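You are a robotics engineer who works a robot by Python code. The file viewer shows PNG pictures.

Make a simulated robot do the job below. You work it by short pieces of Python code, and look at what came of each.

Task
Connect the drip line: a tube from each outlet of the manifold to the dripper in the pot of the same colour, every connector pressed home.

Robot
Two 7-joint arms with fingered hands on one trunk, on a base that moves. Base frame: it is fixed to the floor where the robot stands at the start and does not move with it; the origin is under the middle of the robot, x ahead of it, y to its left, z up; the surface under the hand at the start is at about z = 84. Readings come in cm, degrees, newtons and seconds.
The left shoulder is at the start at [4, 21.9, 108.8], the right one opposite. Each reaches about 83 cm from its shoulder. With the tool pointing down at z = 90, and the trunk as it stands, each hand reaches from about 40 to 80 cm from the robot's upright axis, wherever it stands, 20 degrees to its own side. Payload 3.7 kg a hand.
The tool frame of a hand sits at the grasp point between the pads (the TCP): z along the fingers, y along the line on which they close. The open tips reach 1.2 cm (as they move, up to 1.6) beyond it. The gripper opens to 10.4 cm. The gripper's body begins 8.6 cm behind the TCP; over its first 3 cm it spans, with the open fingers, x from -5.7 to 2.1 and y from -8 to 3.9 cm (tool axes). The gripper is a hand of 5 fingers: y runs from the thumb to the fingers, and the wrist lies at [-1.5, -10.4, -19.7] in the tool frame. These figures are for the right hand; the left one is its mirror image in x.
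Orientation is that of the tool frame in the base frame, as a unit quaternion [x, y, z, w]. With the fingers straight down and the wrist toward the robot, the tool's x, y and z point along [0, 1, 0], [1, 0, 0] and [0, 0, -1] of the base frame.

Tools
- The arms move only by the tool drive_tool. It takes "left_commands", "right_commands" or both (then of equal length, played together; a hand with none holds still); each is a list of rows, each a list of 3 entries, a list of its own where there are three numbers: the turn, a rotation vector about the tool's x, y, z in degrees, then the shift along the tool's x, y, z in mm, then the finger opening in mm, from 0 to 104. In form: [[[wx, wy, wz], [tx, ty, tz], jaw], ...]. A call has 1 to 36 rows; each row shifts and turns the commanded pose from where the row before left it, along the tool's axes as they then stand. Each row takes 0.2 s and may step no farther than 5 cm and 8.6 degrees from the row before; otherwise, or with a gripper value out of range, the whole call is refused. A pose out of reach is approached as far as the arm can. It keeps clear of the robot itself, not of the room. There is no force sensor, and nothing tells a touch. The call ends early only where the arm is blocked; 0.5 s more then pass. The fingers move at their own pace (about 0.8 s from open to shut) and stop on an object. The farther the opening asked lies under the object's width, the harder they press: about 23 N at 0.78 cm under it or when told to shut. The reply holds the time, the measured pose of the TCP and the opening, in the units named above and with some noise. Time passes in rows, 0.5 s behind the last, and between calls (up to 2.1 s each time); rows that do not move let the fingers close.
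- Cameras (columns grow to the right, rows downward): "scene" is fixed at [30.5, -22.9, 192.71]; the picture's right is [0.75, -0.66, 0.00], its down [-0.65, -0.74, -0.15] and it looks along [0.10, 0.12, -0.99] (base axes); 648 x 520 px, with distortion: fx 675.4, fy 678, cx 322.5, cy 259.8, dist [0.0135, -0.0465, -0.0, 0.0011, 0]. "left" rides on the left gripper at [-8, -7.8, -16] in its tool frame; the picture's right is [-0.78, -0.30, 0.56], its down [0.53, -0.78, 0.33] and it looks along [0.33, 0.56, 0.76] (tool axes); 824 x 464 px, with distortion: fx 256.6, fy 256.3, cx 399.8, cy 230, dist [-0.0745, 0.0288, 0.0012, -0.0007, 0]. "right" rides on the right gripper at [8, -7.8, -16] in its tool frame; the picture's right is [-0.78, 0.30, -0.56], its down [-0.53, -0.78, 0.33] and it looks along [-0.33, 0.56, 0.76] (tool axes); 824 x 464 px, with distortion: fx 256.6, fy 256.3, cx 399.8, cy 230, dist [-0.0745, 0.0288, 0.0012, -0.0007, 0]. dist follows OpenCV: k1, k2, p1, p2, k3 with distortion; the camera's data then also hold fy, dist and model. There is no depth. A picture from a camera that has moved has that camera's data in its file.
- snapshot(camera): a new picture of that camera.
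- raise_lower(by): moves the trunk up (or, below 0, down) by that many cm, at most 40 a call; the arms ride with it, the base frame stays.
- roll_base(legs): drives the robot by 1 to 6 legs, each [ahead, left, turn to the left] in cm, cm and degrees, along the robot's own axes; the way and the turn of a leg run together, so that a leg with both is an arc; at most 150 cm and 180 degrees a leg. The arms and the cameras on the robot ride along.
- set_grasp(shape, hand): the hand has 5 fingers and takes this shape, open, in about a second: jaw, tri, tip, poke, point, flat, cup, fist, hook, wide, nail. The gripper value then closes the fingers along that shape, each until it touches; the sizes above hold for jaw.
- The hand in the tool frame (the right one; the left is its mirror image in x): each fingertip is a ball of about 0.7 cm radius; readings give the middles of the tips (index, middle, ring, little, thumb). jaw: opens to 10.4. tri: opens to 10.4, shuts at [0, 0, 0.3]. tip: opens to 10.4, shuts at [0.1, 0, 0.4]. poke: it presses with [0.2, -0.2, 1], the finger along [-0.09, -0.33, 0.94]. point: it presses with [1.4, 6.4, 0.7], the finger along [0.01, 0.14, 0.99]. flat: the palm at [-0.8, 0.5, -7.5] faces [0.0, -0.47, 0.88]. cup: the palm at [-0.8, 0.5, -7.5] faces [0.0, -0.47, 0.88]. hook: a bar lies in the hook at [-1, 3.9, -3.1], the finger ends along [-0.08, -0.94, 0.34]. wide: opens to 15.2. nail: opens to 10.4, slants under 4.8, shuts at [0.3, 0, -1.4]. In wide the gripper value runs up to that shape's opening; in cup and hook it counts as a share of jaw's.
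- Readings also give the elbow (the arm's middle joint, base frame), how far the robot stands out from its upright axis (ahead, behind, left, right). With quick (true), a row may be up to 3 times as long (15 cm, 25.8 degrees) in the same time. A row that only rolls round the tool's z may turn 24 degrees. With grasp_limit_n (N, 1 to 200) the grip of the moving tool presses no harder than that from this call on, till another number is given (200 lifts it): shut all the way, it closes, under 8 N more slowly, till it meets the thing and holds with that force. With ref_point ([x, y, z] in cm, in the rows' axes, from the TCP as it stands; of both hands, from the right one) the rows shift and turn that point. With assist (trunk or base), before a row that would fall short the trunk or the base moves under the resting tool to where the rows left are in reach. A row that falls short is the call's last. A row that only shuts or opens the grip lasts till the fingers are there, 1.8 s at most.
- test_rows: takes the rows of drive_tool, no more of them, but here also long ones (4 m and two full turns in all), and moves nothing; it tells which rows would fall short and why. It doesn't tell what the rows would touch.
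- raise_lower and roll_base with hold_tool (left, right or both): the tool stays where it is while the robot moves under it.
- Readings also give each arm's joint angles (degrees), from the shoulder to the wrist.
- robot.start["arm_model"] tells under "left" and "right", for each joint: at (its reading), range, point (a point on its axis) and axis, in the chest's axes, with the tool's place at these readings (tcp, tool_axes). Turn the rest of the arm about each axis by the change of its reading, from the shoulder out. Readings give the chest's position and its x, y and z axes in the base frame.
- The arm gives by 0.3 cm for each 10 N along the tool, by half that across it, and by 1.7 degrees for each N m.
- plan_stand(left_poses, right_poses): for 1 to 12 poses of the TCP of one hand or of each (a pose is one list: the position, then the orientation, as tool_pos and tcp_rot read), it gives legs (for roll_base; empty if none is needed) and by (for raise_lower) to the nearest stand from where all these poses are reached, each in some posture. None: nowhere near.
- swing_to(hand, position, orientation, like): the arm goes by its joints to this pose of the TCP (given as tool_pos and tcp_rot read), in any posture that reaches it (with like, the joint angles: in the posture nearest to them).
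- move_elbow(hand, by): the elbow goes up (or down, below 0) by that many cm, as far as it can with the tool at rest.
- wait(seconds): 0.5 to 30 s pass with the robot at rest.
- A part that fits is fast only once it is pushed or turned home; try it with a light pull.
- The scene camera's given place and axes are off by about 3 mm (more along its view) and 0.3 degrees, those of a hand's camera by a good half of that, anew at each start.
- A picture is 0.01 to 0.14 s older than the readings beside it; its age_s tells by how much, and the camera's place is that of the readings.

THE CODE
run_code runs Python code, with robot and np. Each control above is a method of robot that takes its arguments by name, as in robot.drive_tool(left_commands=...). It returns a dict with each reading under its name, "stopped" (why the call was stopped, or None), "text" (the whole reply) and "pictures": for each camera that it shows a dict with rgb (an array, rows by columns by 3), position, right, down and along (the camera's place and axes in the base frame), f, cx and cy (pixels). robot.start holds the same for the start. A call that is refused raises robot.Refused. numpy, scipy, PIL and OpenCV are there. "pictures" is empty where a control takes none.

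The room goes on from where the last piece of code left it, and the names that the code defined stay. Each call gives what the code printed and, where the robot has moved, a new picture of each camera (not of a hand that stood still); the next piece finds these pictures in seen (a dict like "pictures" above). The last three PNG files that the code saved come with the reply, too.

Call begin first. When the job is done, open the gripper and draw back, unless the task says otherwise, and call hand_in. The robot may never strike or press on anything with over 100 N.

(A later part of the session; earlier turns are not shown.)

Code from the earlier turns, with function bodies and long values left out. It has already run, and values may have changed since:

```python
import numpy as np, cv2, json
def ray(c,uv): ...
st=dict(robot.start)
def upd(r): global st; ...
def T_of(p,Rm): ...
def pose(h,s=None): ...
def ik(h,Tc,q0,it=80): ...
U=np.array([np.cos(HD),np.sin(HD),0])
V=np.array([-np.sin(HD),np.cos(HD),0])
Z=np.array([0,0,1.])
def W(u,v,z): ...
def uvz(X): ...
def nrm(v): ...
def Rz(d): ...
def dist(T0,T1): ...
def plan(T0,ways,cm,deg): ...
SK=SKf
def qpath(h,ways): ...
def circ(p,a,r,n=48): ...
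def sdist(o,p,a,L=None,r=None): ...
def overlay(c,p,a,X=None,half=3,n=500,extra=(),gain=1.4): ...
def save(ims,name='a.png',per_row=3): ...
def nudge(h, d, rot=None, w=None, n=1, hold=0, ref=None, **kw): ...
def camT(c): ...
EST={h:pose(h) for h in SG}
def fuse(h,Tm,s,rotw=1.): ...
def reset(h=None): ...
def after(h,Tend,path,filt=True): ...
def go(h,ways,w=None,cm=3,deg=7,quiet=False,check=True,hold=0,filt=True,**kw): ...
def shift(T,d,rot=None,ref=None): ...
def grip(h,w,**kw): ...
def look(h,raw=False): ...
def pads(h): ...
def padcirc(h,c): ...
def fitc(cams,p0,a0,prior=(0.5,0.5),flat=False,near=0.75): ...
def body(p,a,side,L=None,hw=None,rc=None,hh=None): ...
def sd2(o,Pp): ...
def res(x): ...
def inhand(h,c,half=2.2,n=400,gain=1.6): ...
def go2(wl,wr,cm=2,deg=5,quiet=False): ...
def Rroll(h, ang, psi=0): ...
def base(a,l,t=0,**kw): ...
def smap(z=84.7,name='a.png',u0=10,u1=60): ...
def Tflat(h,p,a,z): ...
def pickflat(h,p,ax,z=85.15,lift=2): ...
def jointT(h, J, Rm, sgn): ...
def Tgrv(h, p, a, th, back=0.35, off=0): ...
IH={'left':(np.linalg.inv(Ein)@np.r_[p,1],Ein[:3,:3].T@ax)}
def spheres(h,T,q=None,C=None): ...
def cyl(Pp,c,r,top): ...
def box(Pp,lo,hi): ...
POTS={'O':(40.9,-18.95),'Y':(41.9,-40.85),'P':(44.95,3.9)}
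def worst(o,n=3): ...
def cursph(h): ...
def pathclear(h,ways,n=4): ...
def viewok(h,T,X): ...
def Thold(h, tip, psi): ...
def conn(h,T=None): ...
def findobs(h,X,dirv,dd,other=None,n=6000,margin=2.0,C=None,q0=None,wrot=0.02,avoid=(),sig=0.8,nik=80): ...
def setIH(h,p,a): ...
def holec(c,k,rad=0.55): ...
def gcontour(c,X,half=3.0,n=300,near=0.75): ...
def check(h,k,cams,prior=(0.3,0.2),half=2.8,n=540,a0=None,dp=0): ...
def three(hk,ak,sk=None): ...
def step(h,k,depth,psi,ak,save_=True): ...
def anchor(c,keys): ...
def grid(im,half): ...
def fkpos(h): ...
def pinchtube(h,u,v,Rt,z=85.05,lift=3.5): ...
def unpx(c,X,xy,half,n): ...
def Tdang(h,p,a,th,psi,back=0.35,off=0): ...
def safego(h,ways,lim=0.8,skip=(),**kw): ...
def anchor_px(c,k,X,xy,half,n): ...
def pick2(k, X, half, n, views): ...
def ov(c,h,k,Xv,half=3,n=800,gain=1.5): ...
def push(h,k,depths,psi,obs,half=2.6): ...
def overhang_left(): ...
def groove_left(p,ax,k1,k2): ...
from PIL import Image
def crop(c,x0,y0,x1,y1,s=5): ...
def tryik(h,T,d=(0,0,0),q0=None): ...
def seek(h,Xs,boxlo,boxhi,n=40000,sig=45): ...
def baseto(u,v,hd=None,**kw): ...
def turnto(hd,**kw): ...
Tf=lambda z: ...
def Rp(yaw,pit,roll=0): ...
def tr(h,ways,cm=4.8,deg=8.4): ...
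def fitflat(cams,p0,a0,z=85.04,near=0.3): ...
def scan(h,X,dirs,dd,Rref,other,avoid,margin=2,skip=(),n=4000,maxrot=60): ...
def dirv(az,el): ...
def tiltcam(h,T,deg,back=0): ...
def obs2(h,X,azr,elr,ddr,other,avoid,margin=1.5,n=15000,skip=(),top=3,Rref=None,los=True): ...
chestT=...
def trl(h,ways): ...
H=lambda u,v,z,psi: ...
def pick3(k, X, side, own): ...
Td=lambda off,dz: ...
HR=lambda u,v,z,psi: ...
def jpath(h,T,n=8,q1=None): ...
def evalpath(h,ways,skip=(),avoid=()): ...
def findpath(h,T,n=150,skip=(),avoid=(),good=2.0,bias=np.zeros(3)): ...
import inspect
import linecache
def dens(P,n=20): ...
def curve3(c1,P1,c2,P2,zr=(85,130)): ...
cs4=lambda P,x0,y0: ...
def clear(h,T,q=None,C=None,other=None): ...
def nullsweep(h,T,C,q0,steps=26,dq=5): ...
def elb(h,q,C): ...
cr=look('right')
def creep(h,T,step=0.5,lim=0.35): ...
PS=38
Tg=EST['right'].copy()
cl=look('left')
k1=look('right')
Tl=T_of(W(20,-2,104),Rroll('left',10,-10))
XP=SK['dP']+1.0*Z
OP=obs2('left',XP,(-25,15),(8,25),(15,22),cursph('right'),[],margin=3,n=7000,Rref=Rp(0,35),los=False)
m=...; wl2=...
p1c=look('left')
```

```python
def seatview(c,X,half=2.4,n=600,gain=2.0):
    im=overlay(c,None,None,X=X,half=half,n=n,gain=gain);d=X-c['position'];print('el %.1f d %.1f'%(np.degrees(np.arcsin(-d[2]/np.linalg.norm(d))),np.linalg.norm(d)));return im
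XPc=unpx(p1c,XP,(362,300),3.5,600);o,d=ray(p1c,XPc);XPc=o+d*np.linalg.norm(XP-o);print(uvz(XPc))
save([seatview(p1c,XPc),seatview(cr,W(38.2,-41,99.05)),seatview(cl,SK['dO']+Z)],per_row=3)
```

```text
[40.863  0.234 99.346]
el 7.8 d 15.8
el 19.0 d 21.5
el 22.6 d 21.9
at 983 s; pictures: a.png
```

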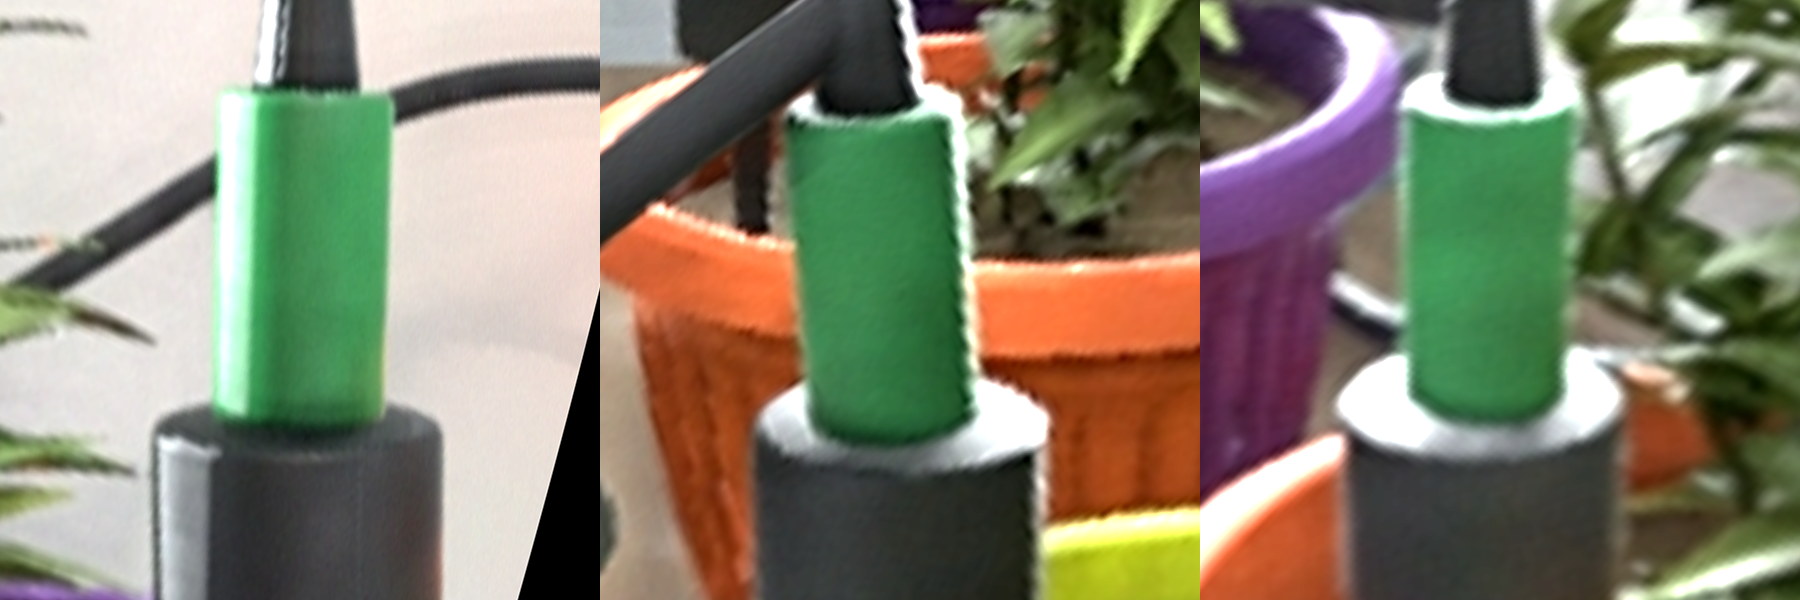

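```python
SK['dP']=W(40.9,0.25,98.3)
th_=np.radians(12);IH['left']=(np.array([0.12,0.2,0.6]),nrm(np.array([np.sin(th_),-0.05,np.cos(th_)])))
C0=chestT();CF=shift(C0,W(-3,-22,122.2)-W(*uvz(C0[:3,3])))
def simpath(h,ways,C,q,T0):
    for Tw in ways:
        oo={}
        for T in plan(T0,[Tw],2,6):
            q,ok=ik(h,np.linalg.inv(C)@T,q)
            for k,v in clear(h,T,q,C).items(): oo[k]=min(oo.get(k,99),v)
        T0=Tw;print('  ',uvz(Tw[:3,3]).round(0),ok,q.round(0),elb(h,q,C).round(0),worst(oo,3))
    return q
ways=[H(33,-33,116,30),H(46,-27,114,55),H(53,-21.6,106,70),H(53.1,-21.6,90.2,70)]
for q0 in ([110,30,-80,110,90,-90,40.],[120,38,-61,119,98,-114,81.]):
    q,ok=ik('left',np.linalg.inv(CF)@ways[0],np.array(q0));print(ok,q.round(0));simpath('left',ways,CF,q,ways[0])
```

```text
True [109.  15. -78. 114.  78. -76.  78.]
   [ 33. -33. 119.] True [109.  15. -78. 114.  78. -76.  78.] [ 30.   6. 133.] [('tP', 9.3), ('plY', 13.7), ('plO', 16.9)]
   [ 46. -27. 117.] True [ 96.  22. -74.  86.  97. -67.  14.] [ 31.  10. 126.] [('tP', 5.7), ('plO', 10.9), ('plY', 12.1)]
   [ 53. -21. 109.] True [ 86.  19. -71.  62. 106. -73. -26.] [ 31.   8. 121.] [('plO', 4.4), ('wall', 5.2), ('tP', 6.7)]
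   [ 53. -21.  93.] True [ 71.  17. -74.  58. 103. -62. -37.] [ 30.   8. 113.] [('tP', -0.2), ('mY', 0.6), ('plugmO', 1.1)]
True [102.  13. -71. 114.  74. -83.  77.]
   [ 33. -33. 119.] True [102.  13. -71. 114.  74. -83.  77.] [ 31.   5. 129.] [('tP', 9.3), ('plY', 13.7), ('plO', 16.9)]
   [ 46. -27. 117.] True [ 91.  20. -67.  86.  92. -72.  15.] [ 31.   9. 124.] [('tP', 5.7), ('plO', 10.9), ('plY', 12.1)]
   [ 53. -21. 109.] True [ 83.  17. -65.  62. 101. -77. -25.] [ 31.   8. 119.] [('plO', 4.4), ('wall', 5.2), ('tP', 6.7)]
   [ 53. -21.  93.] True [ 69.  17. -68.  58.  97. -65. -36.] [ 30.   7. 112.] [('tP', -1.0), ('mY', 0.6), ('plP', 1.0)]
at 983 s; pictures: none, as the robot has not moved
```

```python
TRp=T_of(W(12,-63,112),Rroll('right',15,10))
safego('right',TRp,w=10)
Tc=H(15,-38,116,30)
wl2=[shift(EST['left'],W(-10,2,4)),T_of(W(17,5,112),Rroll('left',10,0)),Tc]
print(trl('left',wl2),pathclear('left',wl2))
safego('left',wl2,w=10,lim=2)
baseto(-3,-22)
print(st['stands out'],uvz(EST['left'][:3,3]),uvz(EST['right'][:3,3]))
```

```text
True [('bench2', 20.1), ('plY', 23.0), ('plugdY', 24.2), ('tP', 26.2)] [104. 105. -83. 126. 104. -70.  17.]
meas-aim [-0.053  0.066  0.02 ] right uvz [ 11.947 -62.934 112.02 ] w 0.88 q [104.4, 104.9, -82.2, 126.2, 104.1, -70.5, 18.2] elb [-23.486 -79.939 120.76 ]
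(8, 'every row is in reach') (False, [('plP', 5.9), ('potP', 6.9), ('table', 11.0), ('dP', 13.4)], array([-63., 146.,  95., 119.,  81., -63.,  84.]))
False [('plP', 5.9), ('potP', 6.9), ('table', 11.0), ('dP', 13.4)] [-63. 146.  95. 119.  81. -63.  84.]
meas-aim [-0.185 -0.228 -0.301] left uvz [ 14.62  -38.106 118.58 ] w 0.92 q [94.4, 10.2, -63.9, 114.4, 69.5, -90.7, 74.5] elb [ 13.84   -1.054 125.62 ]
chest [ -2.766 -21.894 122.18 ] [2.59, -21.61, 14.0]
[42.1, 29.8, 32.5, 59.5] [ 33.12  -32.654 118.64 ] [ 30.45  -57.554 112.19 ]
at 996 s; pictures: scene, right, left
```

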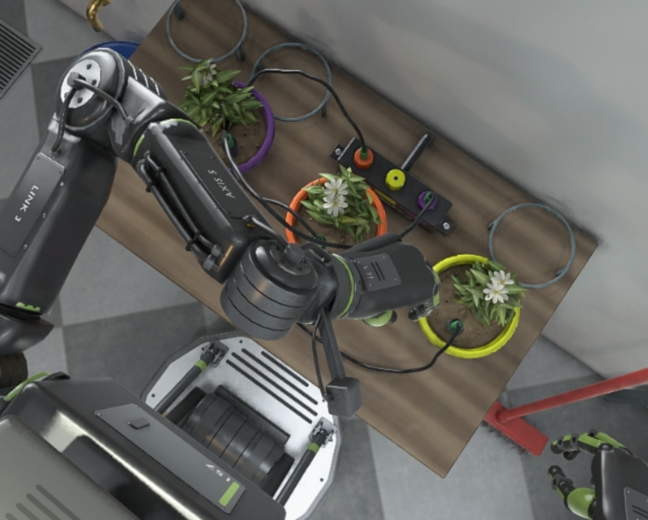

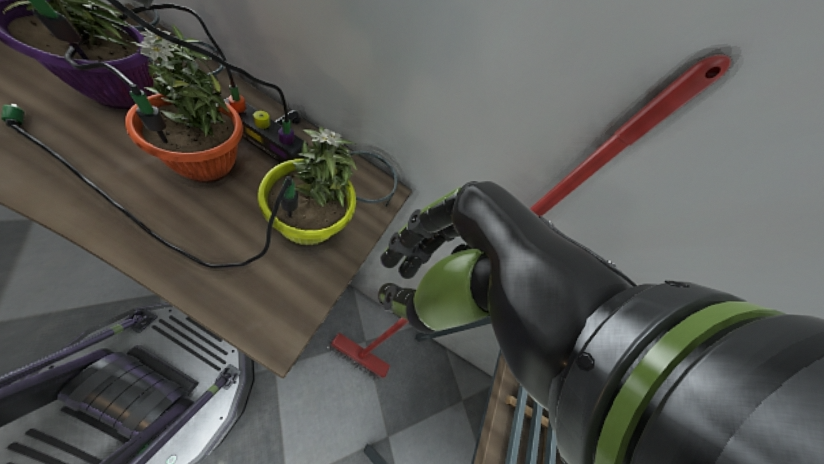

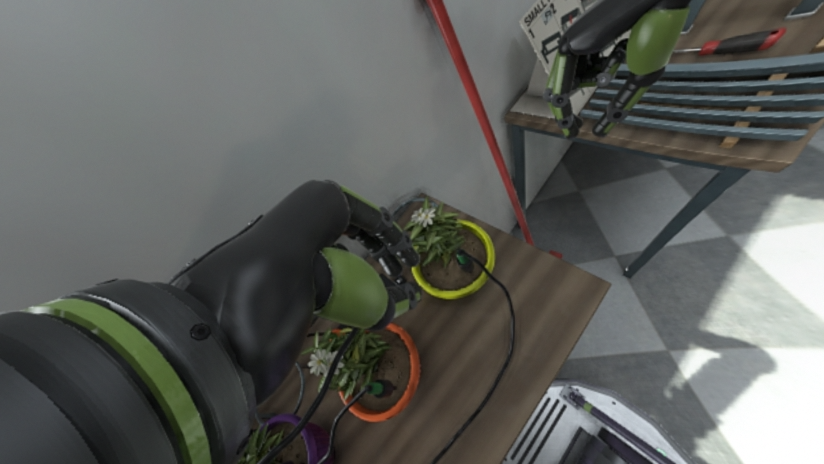

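```python
safego('left',[H(46,-27,114,55),H(53,-21.6,106,70)],lim=2)
C0=chestT();Xv=SK['mY']+0.5*Z;Xw=Xv+Z
TmY=Thold('left',SK['mY']-1.0*Z,70);qY=tryik('left',TmY)[2];oth=spheres('left',TmY,qY,C0)
avY=[(38.4,-41,102,3),(34,-41,97,3),(31,-40,91,3),(45,-30,100,3),(40,-30,95,3),(35,-30,90,3),(30,-30,87,3)]
OYf=obs2('right',Xv,(-42,-18),(14,32),(22,36),oth,avY,margin=3,n=15000,Rref=Rp(0,40),top=4)
OYs=obs2('right',Xv,(-112,-100),(12,30),(20,34),oth,avY,margin=2,n=9000,Rref=Rroll('right',70,20),top=3)
```

```text
True [('plO', 4.4), ('wall', 5.2), ('tP', 5.6), ('plP', 8.2)] [ 80.  16. -58.  63.  95. -80. -24.]
meas-aim [-0.011  0.173  0.119] left uvz [ 52.917 -21.208 109.   ] w 0.92 q [79.0, 16.0, -56.0, 63.4, 93.8, -80.9, -23.9] elb [ 31.61    7.672 117.32 ]
az -29 el 31 d 30 tcp [ 49.6 -32.1 112.2] cam [ 30.8 -34.1 107.2] z [ 0.95 -0.05 -0.32] y [0.2  0.87 0.46] [119. 168.] [('tP', 4.3), ('plY', 4.5), ('plugdY', 8.6)] [ 81.  56. -96. 131. -21. -48.  44.]
az -36 el 30 d 31 tcp [ 50.1 -33.5 112. ] cam [ 31.7 -37.5 107.1] z [ 0.95  0.01 -0.31] y [0.12 0.91 0.39] [147. 142.] [('plY', 4.1), ('tP', 4.7), ('plugdY', 6.3)] [ 82.  60. -95. 129. -20. -36.  41.]
az -18 el 31 d 31 tcp [ 47.3 -31.1 110.9] cam [ 28.1 -29.9 107.2] z [ 0.92  0.22 -0.34] y [0.25 0.35 0.9 ] [124. 383.] [('tP', 3.1), ('plY', 3.4), ('plugdY', 6.3)] [  79.   52. -110.  130.  -50.  -67.  100.]
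az -27 el 31 d 29 tcp [ 49.5 -33.1 111.5] cam [ 30.5 -33.2 106.7] z [ 0.93 -0.2  -0.32] y [0.32 0.88 0.36] [150. 123.] [('tP', 3.5), ('plY', 3.9), ('plO', 8.7)] [  85.   52. -100.  132.  -15.  -61.   37.]
236 cands
az -106 el 30 d 29 tcp [ 59.3 -25.9 106.1] cam [ 60.1 -45.4 105.9] z [0.53 0.84 0.1 ] y [-0.46  0.39 -0.8 ] [428. 131.] [('tP', 2.3), ('arm', 2.4), ('wall', 2.5)] [ 79.  36. -88.  70. 148. -48. 143.]
az -104 el 29 d 32 tcp [ 60.6 -29.3 107.7] cam [ 60.  -48.8 107.5] z [0.58 0.8  0.15] y [-0.37  0.42 -0.83] [446. 134.] [('wall', 2.7), ('plY', 3.1), ('tP', 5.0)] [ 81.  40. -89.  72. 150. -44. 139.]
az -103 el 23 d 33 tcp [ 60.3 -31.8 106.9] cam [ 60.2 -51.2 104.6] z [0.58 0.81 0.08] y [-0.59  0.48 -0.65] [403. 130.] [('wall', 2.5), ('plY', 3.2), ('tP', 6.7)] [ 79.  39. -88.  61. 157. -60. 145.]
27 cands
at 998 s; pictures: scene, left
```

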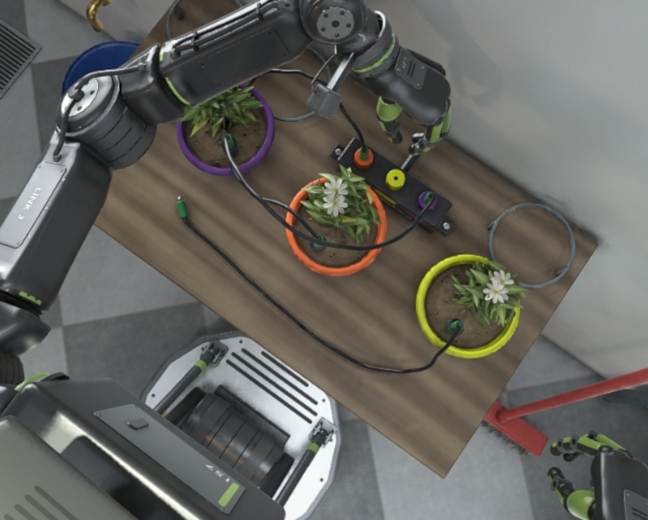

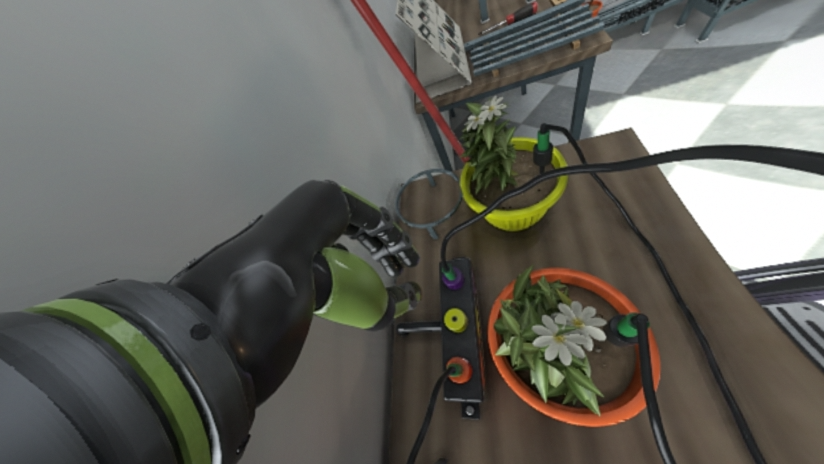

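```python
r=upd(robot.move_elbow(hand='left',by=7));reset();print(st['left_joint angles'],uvz(st['left_elbow']))
safego('left',H(53.1,-21.6,97,70),lim=1.5)
safego('left',H(53.1,-21.6,92.7,70),lim=1.0,cm=1.5)
OB2=shift(OYf[1],W(-0.5,0.5,0))
pre=[T_of(W(42,-54,118),OB2[:3,:3]@np.eye(3)),shift(OB2,W(-2,-10,4)),OB2]
print(trl('right',pre),pathclear('right',pre))
m,wr=findpath('right',OB2,n=100,good=3.5,bias=W(0,-2,3));print(m,[uvz(T[:3,3]).round(0) for T in wr])
```

```text
[94.7, 20.7, -88.3, 63.2, 121.9, -64.7, -29.4] [ 31.26    9.712 125.16 ]
True [('plO', 1.8), ('tP', 3.5), ('tO', 4.9), ('wall', 5.1)] [ 86.  20. -91.  62. 119. -58. -35.]
meas-aim [ 0.096  0.01  -0.111] left uvz [ 53.124 -21.371  99.77 ] w 0.92 q [85.4, 20.6, -88.3, 63.0, 117.6, -58.9, -33.6] elb [ 31.108   9.594 119.4  ]
True [('plO', 1.8), ('tP', 2.2), ('tO', 2.5), ('plugmO', 2.7)] [ 81.  20. -89.  61. 117. -56. -37.]
meas-aim [ 0.055  0.051 -0.191] left uvz [ 53.083 -21.33   95.39 ] w 0.92 q [82.4, 20.0, -90.9, 61.6, 118.6, -55.3, -37.0] elb [ 31.15    9.512 117.67 ]
(7, 'every row is in reach') (False, [('plY', 4.2), ('tP', 4.2), ('plugdY', 6.9), ('dY', 8.8)], array([ 102.,   57., -117.,  130.,  154.,   41., -124.]))
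4.152642249533276 [array([ 43., -50., 120.]), array([ 50., -33., 112.])]
at 1002 s; pictures: scene, left
```

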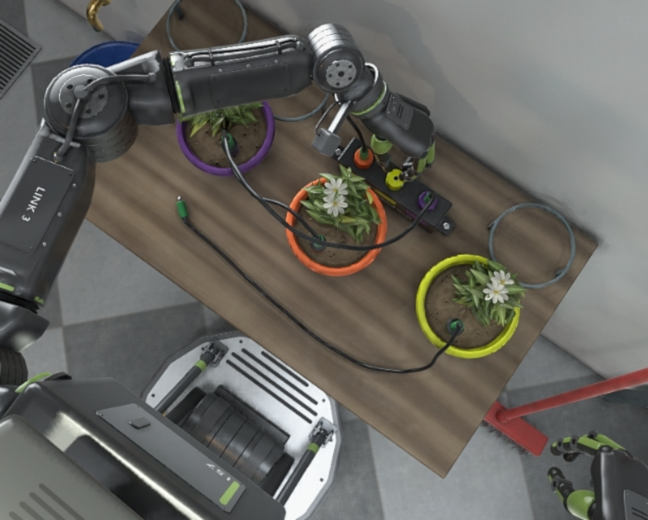

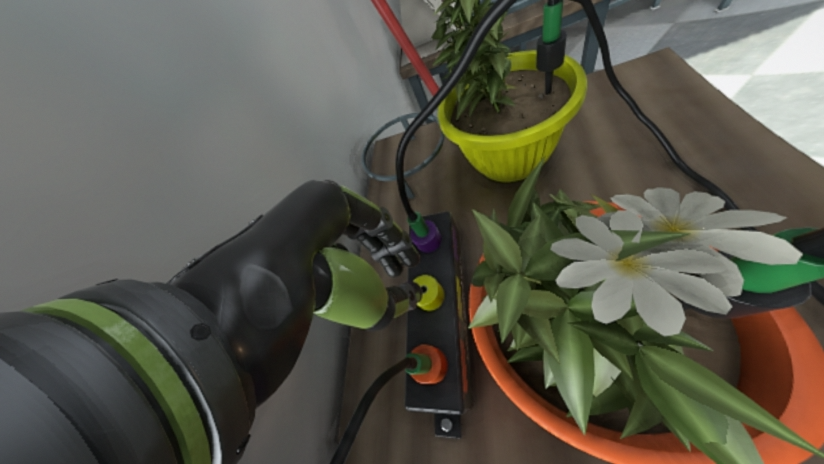

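```python
wrY=wr
go('right',wr);v1=look('right');c3=look('left')
save([overlay(v1,None,None,X=Xw,half=4,n=700,gain=1.6,extra=[circ(SK['mY'],Z,0.35),circ(SK['mY'],Z,1.4)]),ov(c3,'left','mY',Xw,half=4,n=700)])
```

```text
meas-aim [ 0.016  0.088 -0.069] right uvz [ 49.647 -32.896 111.97 ] w 0.88 q [73.0, 60.3, -84.0, 130.4, -12.7, -36.1, 31.2] elb [ 17.896 -70.279 116.64 ]
at 1006 s; pictures: scene, right, a.png
```

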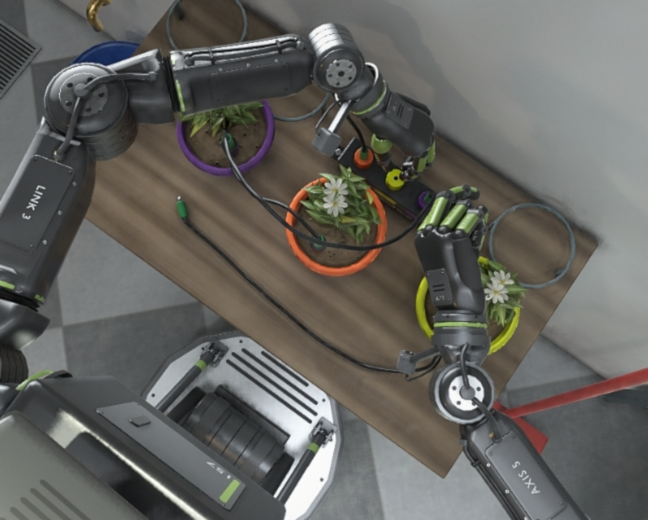

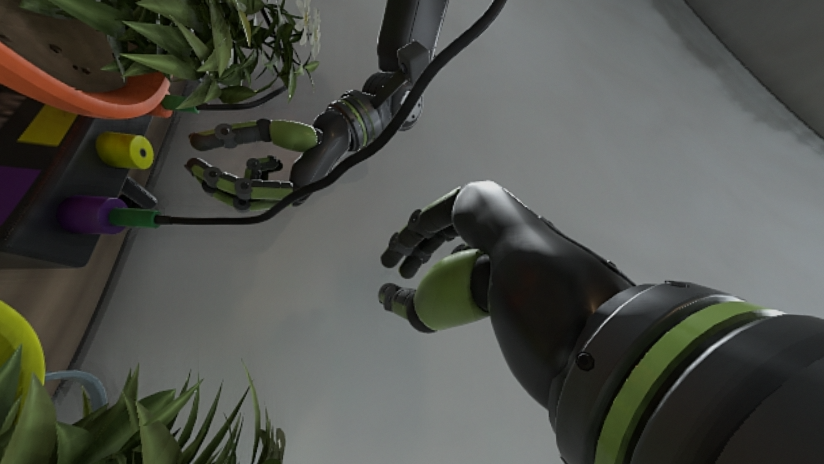

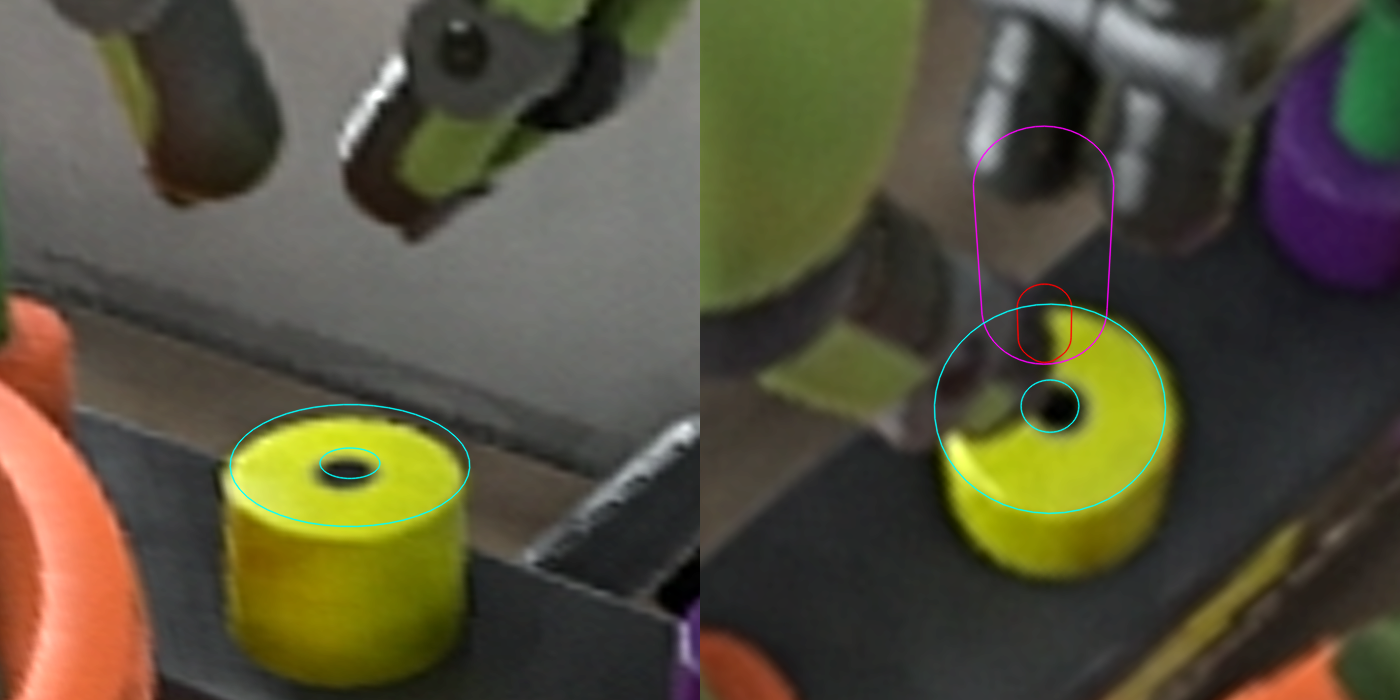

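```python
ok=creep('left',Thold('left',SK['mY']-1.3*Z,70),0.5,lim=0.4);print(ok,uvz(pose('left')[:3,3]-EST['left'][:3,3]),dist(pose('left'),EST['left']))
v2=look('right');c3=look('left');s_=look('scene')
Image.fromarray(cv2.resize(v2['rgb'][:300,:520],None,fx=3,fy=3,interpolation=cv2.INTER_CUBIC)).save('a.png');Image.fromarray(c3['rgb']).save('b.png');Image.fromarray(crop(s_,160,20,480,270,4)).save('c.png')
go('left',H(53.1,-21.6,97,70),cm=1.5)
```

```text
True [ 0.062 -0.005  0.089] (np.float64(0.1082110706176266), np.float64(0.3076802247129237))
meas-aim [0.004 0.012 0.169] left uvz [ 53.032 -21.369 100.05 ] w 0.92 q [86.3, 21.0, -89.2, 64.2, 118.0, -58.4, -32.5] elb [ 31.155   9.871 119.94 ]
at 1011 s; pictures: scene, left, a.png, b.png, c.png
```

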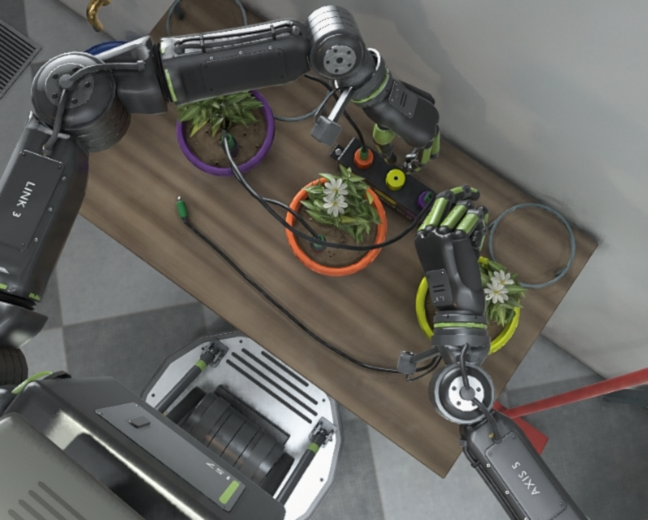

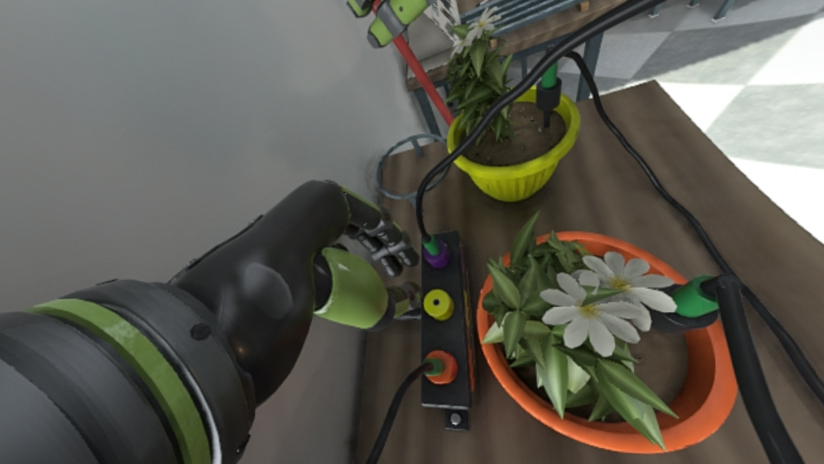

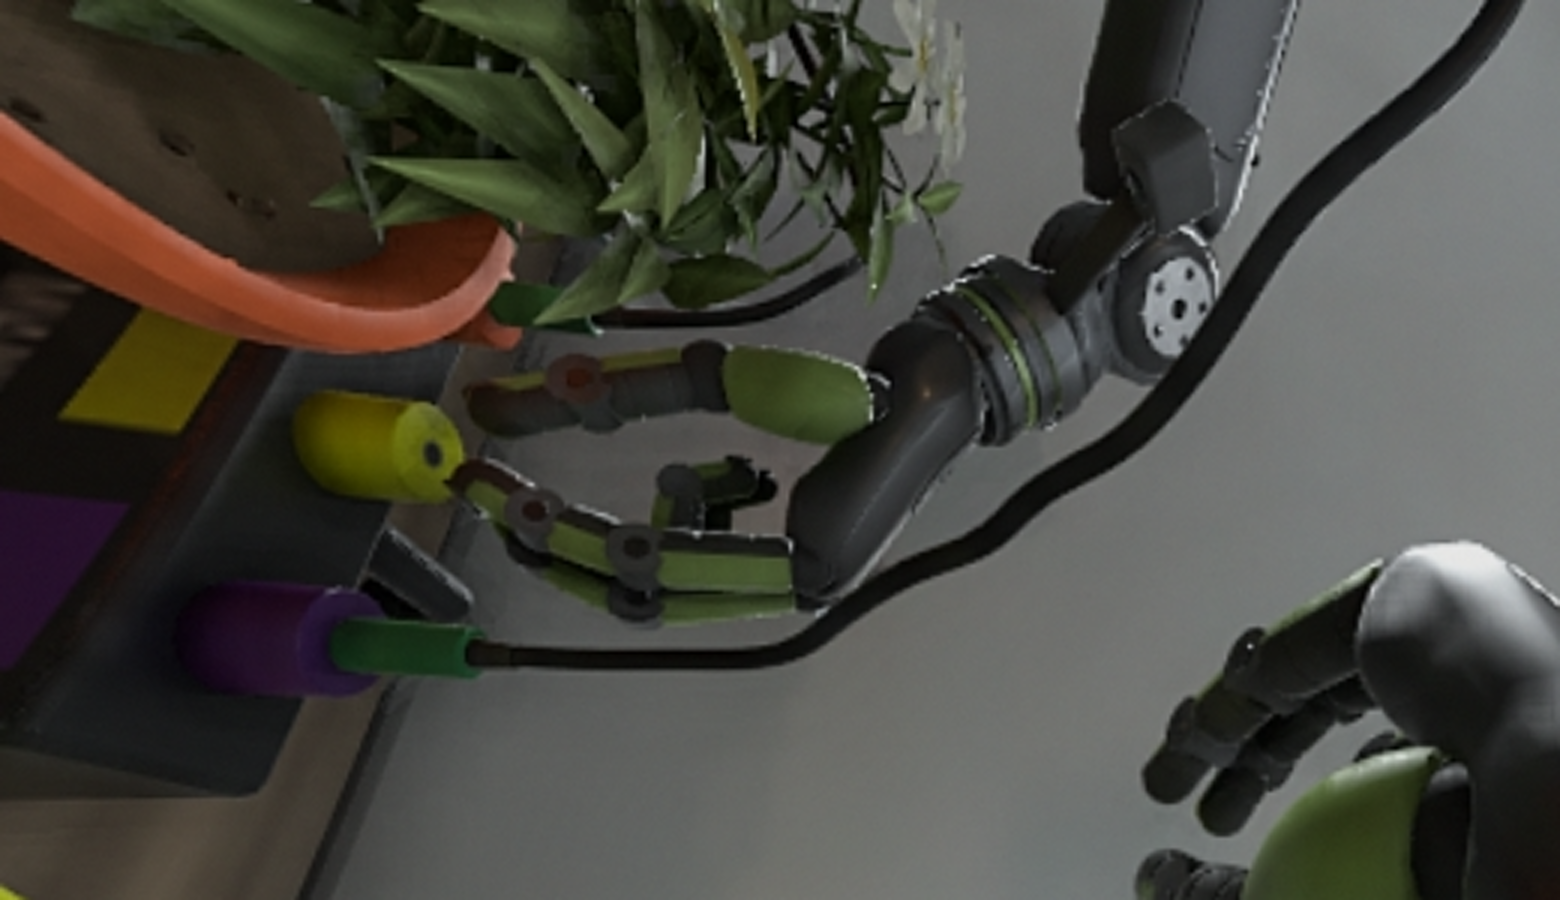

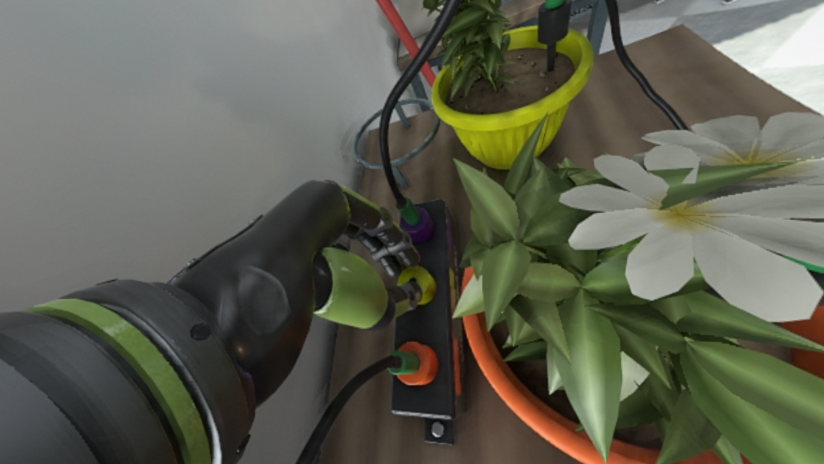

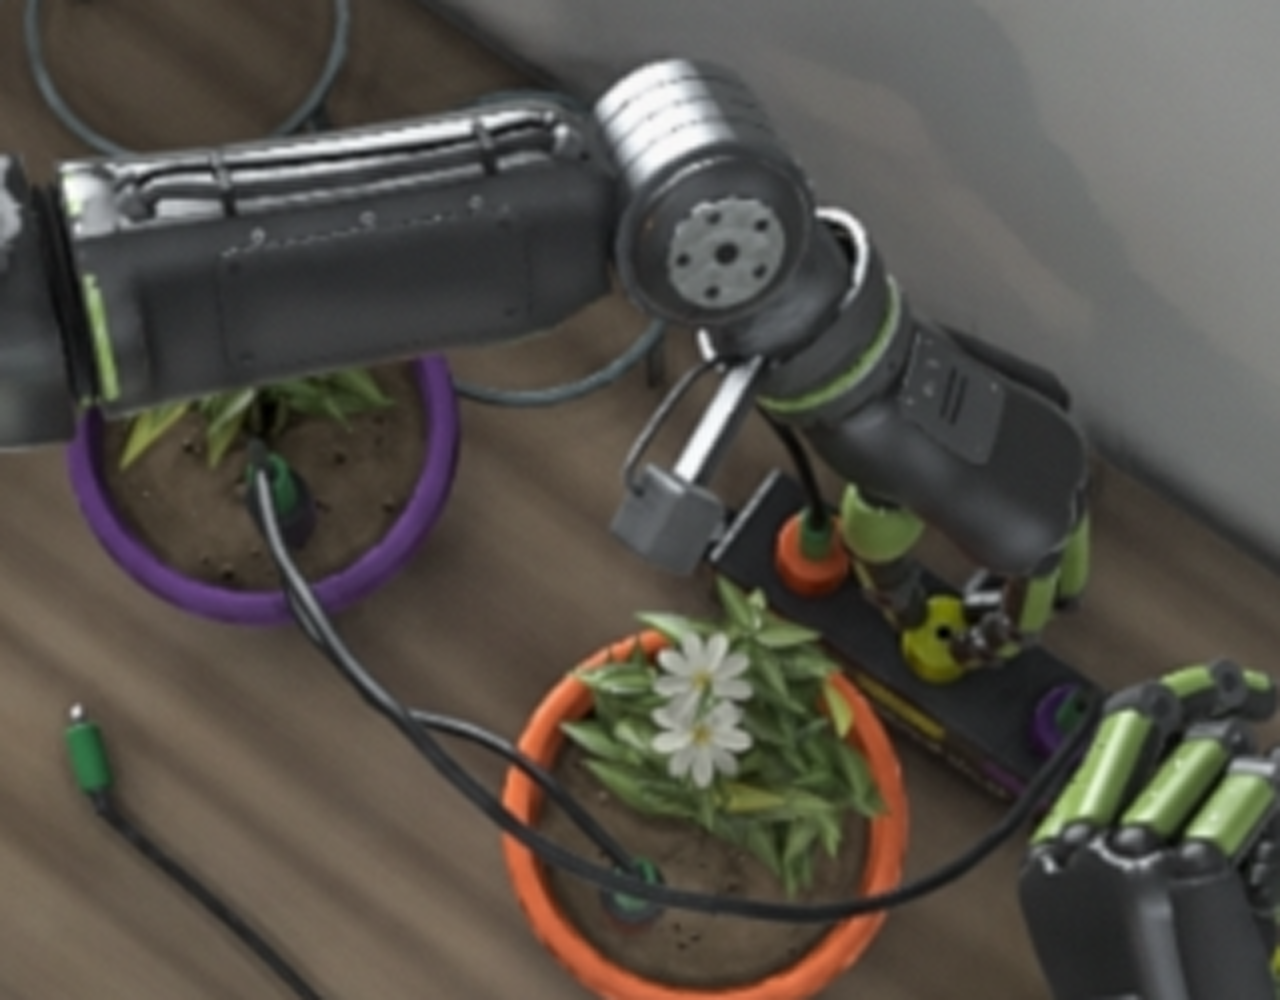

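```python
TRq=T_of(W(30,-58,112),Rroll('right',15,10))
safego('right',[wrY[0],TRq],lim=2)
safego('left',[H(53,-21.6,104,70),H(51.5,-24,110,65),H(48,-33,114,50),H(33,-33,116,30)],lim=1.5)
print(st['left_joint angles'],uvz(st['left_elbow']))
baseto(-21,-24)
safego('left',[T_of(W(20,-10,114),Rroll('left',10,0)),T_of(W(24,4,104),Rroll('left',0,0))],w=21,lim=2)
s_=look('scene')
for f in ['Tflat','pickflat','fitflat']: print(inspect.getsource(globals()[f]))
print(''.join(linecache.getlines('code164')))
```

```text
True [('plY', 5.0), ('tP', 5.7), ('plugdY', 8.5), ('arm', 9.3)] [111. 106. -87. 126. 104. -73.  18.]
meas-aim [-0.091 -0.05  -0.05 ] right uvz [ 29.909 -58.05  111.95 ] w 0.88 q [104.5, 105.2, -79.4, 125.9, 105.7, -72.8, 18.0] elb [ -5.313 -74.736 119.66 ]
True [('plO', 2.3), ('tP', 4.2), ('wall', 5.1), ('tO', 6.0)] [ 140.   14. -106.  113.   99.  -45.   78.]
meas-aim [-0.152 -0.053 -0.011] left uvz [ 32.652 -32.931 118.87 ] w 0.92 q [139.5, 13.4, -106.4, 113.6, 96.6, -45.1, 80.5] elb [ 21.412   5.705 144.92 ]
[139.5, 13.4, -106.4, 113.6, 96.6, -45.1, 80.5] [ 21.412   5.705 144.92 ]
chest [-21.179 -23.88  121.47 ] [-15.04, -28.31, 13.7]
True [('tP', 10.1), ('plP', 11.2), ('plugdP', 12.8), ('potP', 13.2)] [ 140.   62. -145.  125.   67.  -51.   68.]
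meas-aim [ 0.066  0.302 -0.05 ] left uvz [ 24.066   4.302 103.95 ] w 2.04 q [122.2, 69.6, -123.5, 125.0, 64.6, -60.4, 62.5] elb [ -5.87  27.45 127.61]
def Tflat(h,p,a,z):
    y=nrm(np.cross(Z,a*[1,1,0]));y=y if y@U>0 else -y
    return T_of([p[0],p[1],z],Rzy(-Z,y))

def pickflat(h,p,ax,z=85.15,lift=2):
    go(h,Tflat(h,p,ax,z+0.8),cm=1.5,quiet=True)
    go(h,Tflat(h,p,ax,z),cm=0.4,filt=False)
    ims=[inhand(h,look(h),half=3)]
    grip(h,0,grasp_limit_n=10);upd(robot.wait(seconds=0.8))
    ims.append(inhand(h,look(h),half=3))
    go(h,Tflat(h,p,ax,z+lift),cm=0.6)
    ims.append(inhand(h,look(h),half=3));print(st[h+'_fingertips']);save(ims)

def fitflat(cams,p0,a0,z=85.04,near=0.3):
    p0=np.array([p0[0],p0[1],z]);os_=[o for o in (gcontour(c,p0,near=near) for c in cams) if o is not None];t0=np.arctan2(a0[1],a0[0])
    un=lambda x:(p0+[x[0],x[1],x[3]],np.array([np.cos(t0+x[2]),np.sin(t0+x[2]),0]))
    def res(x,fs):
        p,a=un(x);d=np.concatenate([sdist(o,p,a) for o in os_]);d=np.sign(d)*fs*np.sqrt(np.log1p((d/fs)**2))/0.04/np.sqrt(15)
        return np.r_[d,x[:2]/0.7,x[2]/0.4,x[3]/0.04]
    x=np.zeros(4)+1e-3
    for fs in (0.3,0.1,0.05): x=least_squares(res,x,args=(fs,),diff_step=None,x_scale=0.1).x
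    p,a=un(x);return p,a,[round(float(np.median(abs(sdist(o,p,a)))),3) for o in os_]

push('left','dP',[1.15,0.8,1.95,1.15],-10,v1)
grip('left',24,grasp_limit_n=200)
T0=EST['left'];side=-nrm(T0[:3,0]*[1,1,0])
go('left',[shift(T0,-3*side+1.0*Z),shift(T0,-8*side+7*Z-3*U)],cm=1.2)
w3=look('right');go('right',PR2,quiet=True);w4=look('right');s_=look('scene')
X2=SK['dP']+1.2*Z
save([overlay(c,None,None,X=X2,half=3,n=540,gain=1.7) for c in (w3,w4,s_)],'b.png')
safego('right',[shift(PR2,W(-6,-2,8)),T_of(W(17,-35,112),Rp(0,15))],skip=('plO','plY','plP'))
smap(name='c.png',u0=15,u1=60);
at 1025 s; pictures: scene, right, left
```

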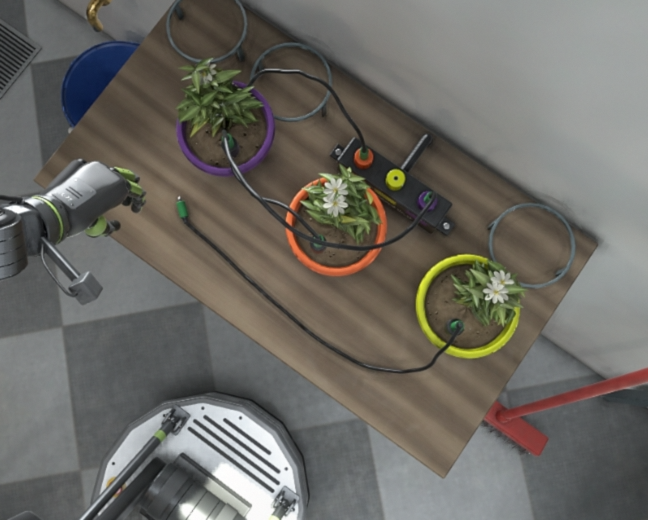

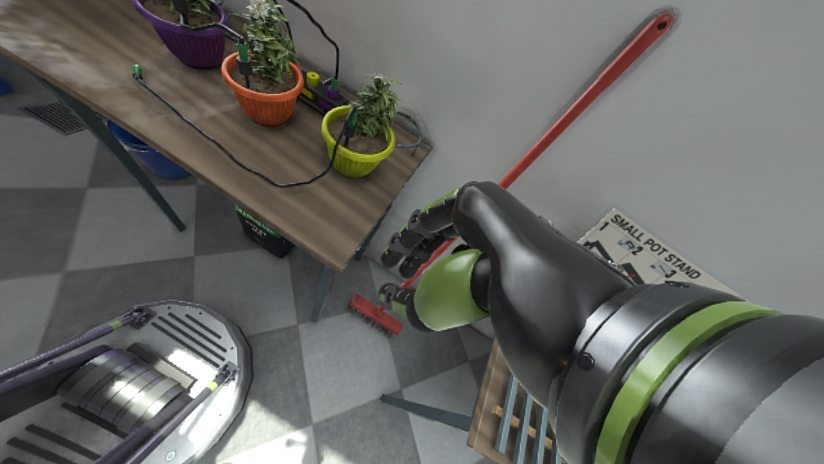

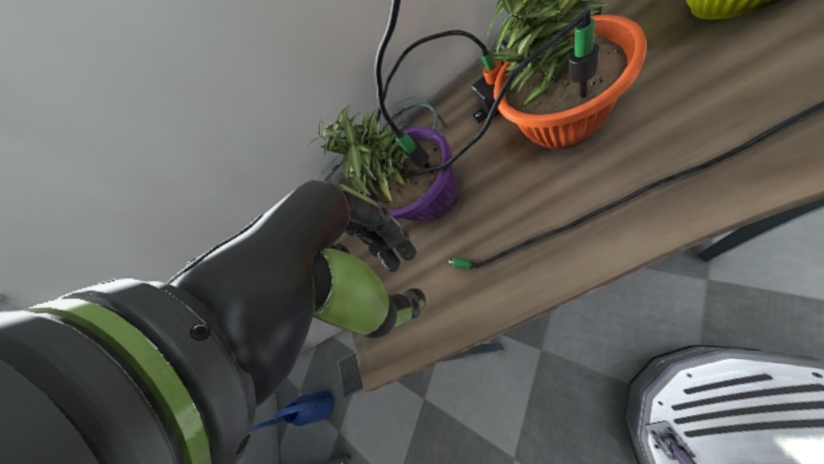

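```python
k0=look('left')
p,ax,q=fitflat([s_,k0],W(30,4.5,85.04),nrm(U+V));print(uvz(p),uvz(ax),q)
print(worst(clear('left',Tflat('left',p,ax,85.15)),4))
safego('left',[Tflat('left',p,ax,98),Tflat('left',p,ax,90)],w=21);k1=look('left')
p,ax,q=fitflat([k1],p,ax);print(uvz(p),uvz(ax),q)
go('left',Tflat('left',p,ax,86.8),cm=1.5,quiet=True);k2=look('left')
p,ax,q=fitflat([k2],p,ax);print(uvz(p),uvz(ax),q)
pickflat('left',p,ax,z=85.15,lift=1.2)
```

```text
[30.31   4.078 85.028] [0.672 0.741 0.   ] [0.067, 0.046]
[('table', -0.4), ('potP', 0.6), ('plP', 3.2), ('dP', 5.0)]
True [('potP', 1.5), ('plP', 3.2), ('table', 4.5), ('dP', 5.0)] [  97.   58. -123.   93.  106.  -26.  -19.]
meas-aim [ 0.012 -0.117  0.03 ] left uvz [30.322  3.961 90.03 ] w 2.04 q [93.8, 60.0, -117.7, 94.0, 100.5, -29.6, -15.9] elb [  0.188  24.719 121.76 ]
[30.057  3.997 85.033] [0.623 0.782 0.   ] [0.035]
[30.244  4.141 85.022] [0.604 0.797 0.   ] [0.043]
meas-aim [ 0.086 -0.059  0.   ] left uvz [30.33   4.083 85.15 ] w 2.04 q [89.3, 57.3, -121.5, 91.7, 92.5, -20.8, -6.2] elb [  1.175  24.377 120.4  ]
left width 0.61 tips [-0.86, 1.12, 0.41] [-0.03, -1.5, 0.34]
meas-aim [-0.023 -0.125 -0.07 ] left uvz [30.222  4.016 86.28 ] w 0.52 q [92.5, 57.8, -123.5, 93.2, 93.3, -21.5, -5.7] elb [  1.068  24.146 121.41 ]
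[[-0.82, 1.08, 0.38], [0.78, 1.04, 0.51], [2.53, -0.44, -6.54], [3.66, -0.69, -7.09], [0.07, -1.33, 0.3]]
at 1033 s; pictures: scene, left, a.png
```

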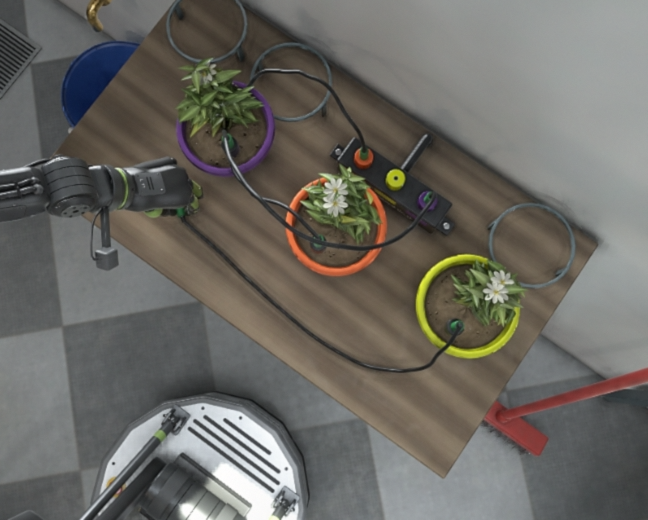

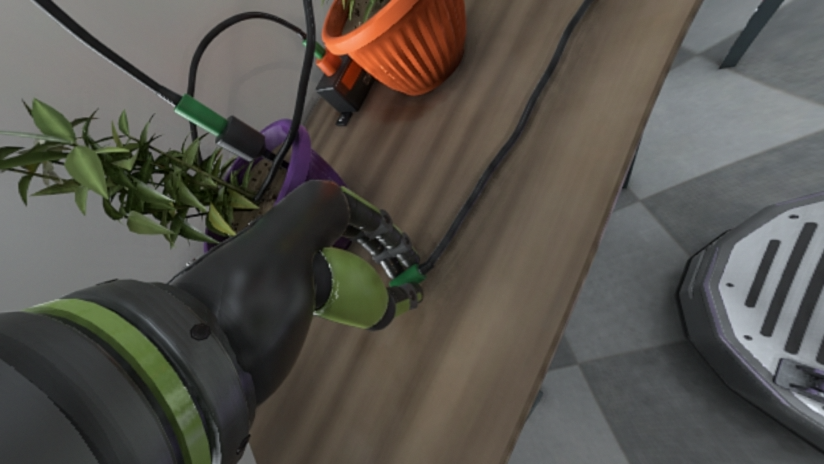

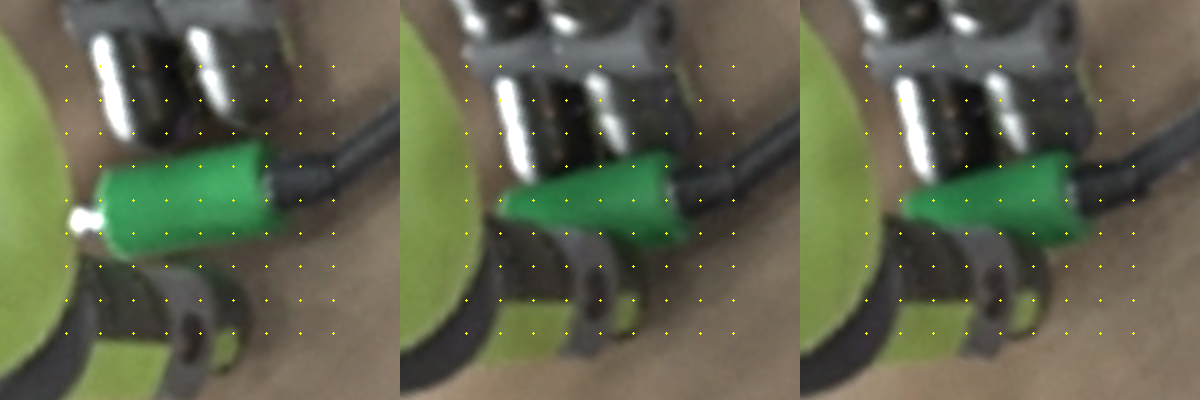

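```python
T0=EST['left'].copy()
ws=[shift(T0,W(-5,-2,1.5)),T_of(W(14,-8,88),T0[:3,:3]),T_of(W(13,-18,76),T0[:3,:3]),T_of(W(13,-26,64),T0[:3,:3])]
print(trl('left',ws),pathclear('left',ws))
safego('left',ws[:3],cm=2.5)
k1=look('left');r1=look('right');print(st['left_fingertips'])
```

```text
(7, 'every row is in reach') (True, [('table', 1.3), ('potP', 2.3), ('plP', 5.1), ('dP', 6.4)], array([  46.,   18., -112.,   86.,   -0.,  -45.,   81.]))
True [('table', 1.3), ('potP', 2.3), ('plP', 5.1), ('dP', 6.4)] [  60.   38. -113.  116.    9.  -52.   76.]
meas-aim [ 0.029 -0.101  0.1  ] left uvz [ 13.029 -18.101  76.1  ] w 0.51 q [58.1, 38.3, -110.3, 116.1, 8.7, -51.4, 73.1] elb [  4.358  16.652 107.63 ]
[[-0.82, 1.08, 0.38], [0.89, 1.04, 0.5], [2.59, -0.53, -6.64], [3.66, -0.69, -7.09], [0.14, -1.3, 0.29]]
at 1037 s; pictures: scene, left
```

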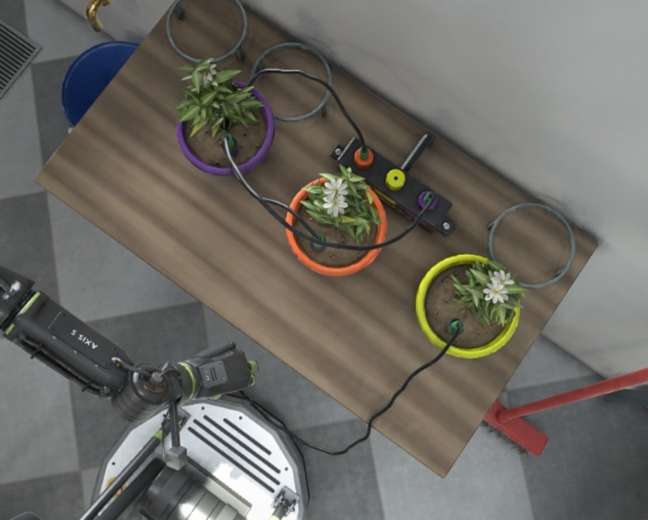

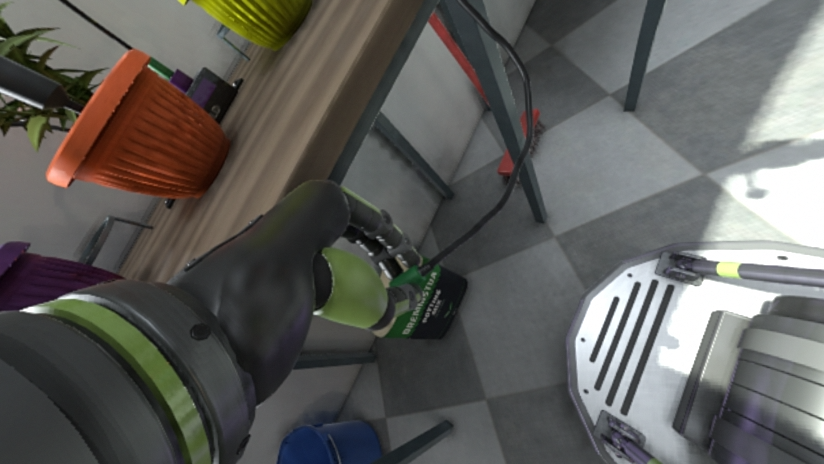

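```python
Rr=Rz(15)@T0[:3,:3]
ws=[T_of(W(13,-26,64),T0[:3,:3]),T_of(W(13.5,-32,58),Rr)]
print(trl('left',ws),pathclear('left',ws))
safego('left',ws,cm=2.5)
grip('left',32,grasp_limit_n=200);upd(robot.wait(seconds=0.5))
safego('left',[T_of(W(11.5,-27,61),Rr)],cm=2)
upd(robot.wait(seconds=3))
k1=look('left');r1=look('right');s_=look('scene')
Image.fromarray(r1['rgb']).save('a.png')
```

```text
(3, 'every row is in reach') (True, [('table', 1.5), ('dO', 16.8), ('potO', 17.2), ('plugdO', 17.2)], array([  33.,    0., -104.,   58.,   -7.,  -46.,   89.]))
True [('table', 1.5), ('dO', 16.8), ('potO', 17.2), ('plugdO', 17.2)] [  33.    0. -104.   58.   -7.  -46.   89.]
meas-aim [0.047 0.007 0.04 ] left uvz [ 13.547 -31.993  58.04 ] w 0.55 q [33.1, 0.5, -103.9, 58.9, -6.8, -46.4, 89.6] elb [-0.386 -3.425 95.29 ]
left width 3.17 tips [-0.77, 2.28, 0.39] [0.05, -2.42, 0.33]
True [('table', 10.1), ('dO', 19.4), ('potO', 19.5), ('plugdO', 19.8)] [  35.   13. -105.   78.   -8.  -53.   90.]
meas-aim [-0.05 -0.01  0.05] left uvz [ 11.45 -27.01  61.05] w 3.17 q [33.9, 13.3, -103.1, 78.8, -8.7, -53.1, 88.9] elb [-0.414  3.989 95.79 ]
at 1047 s; pictures: scene, left, a.png
```

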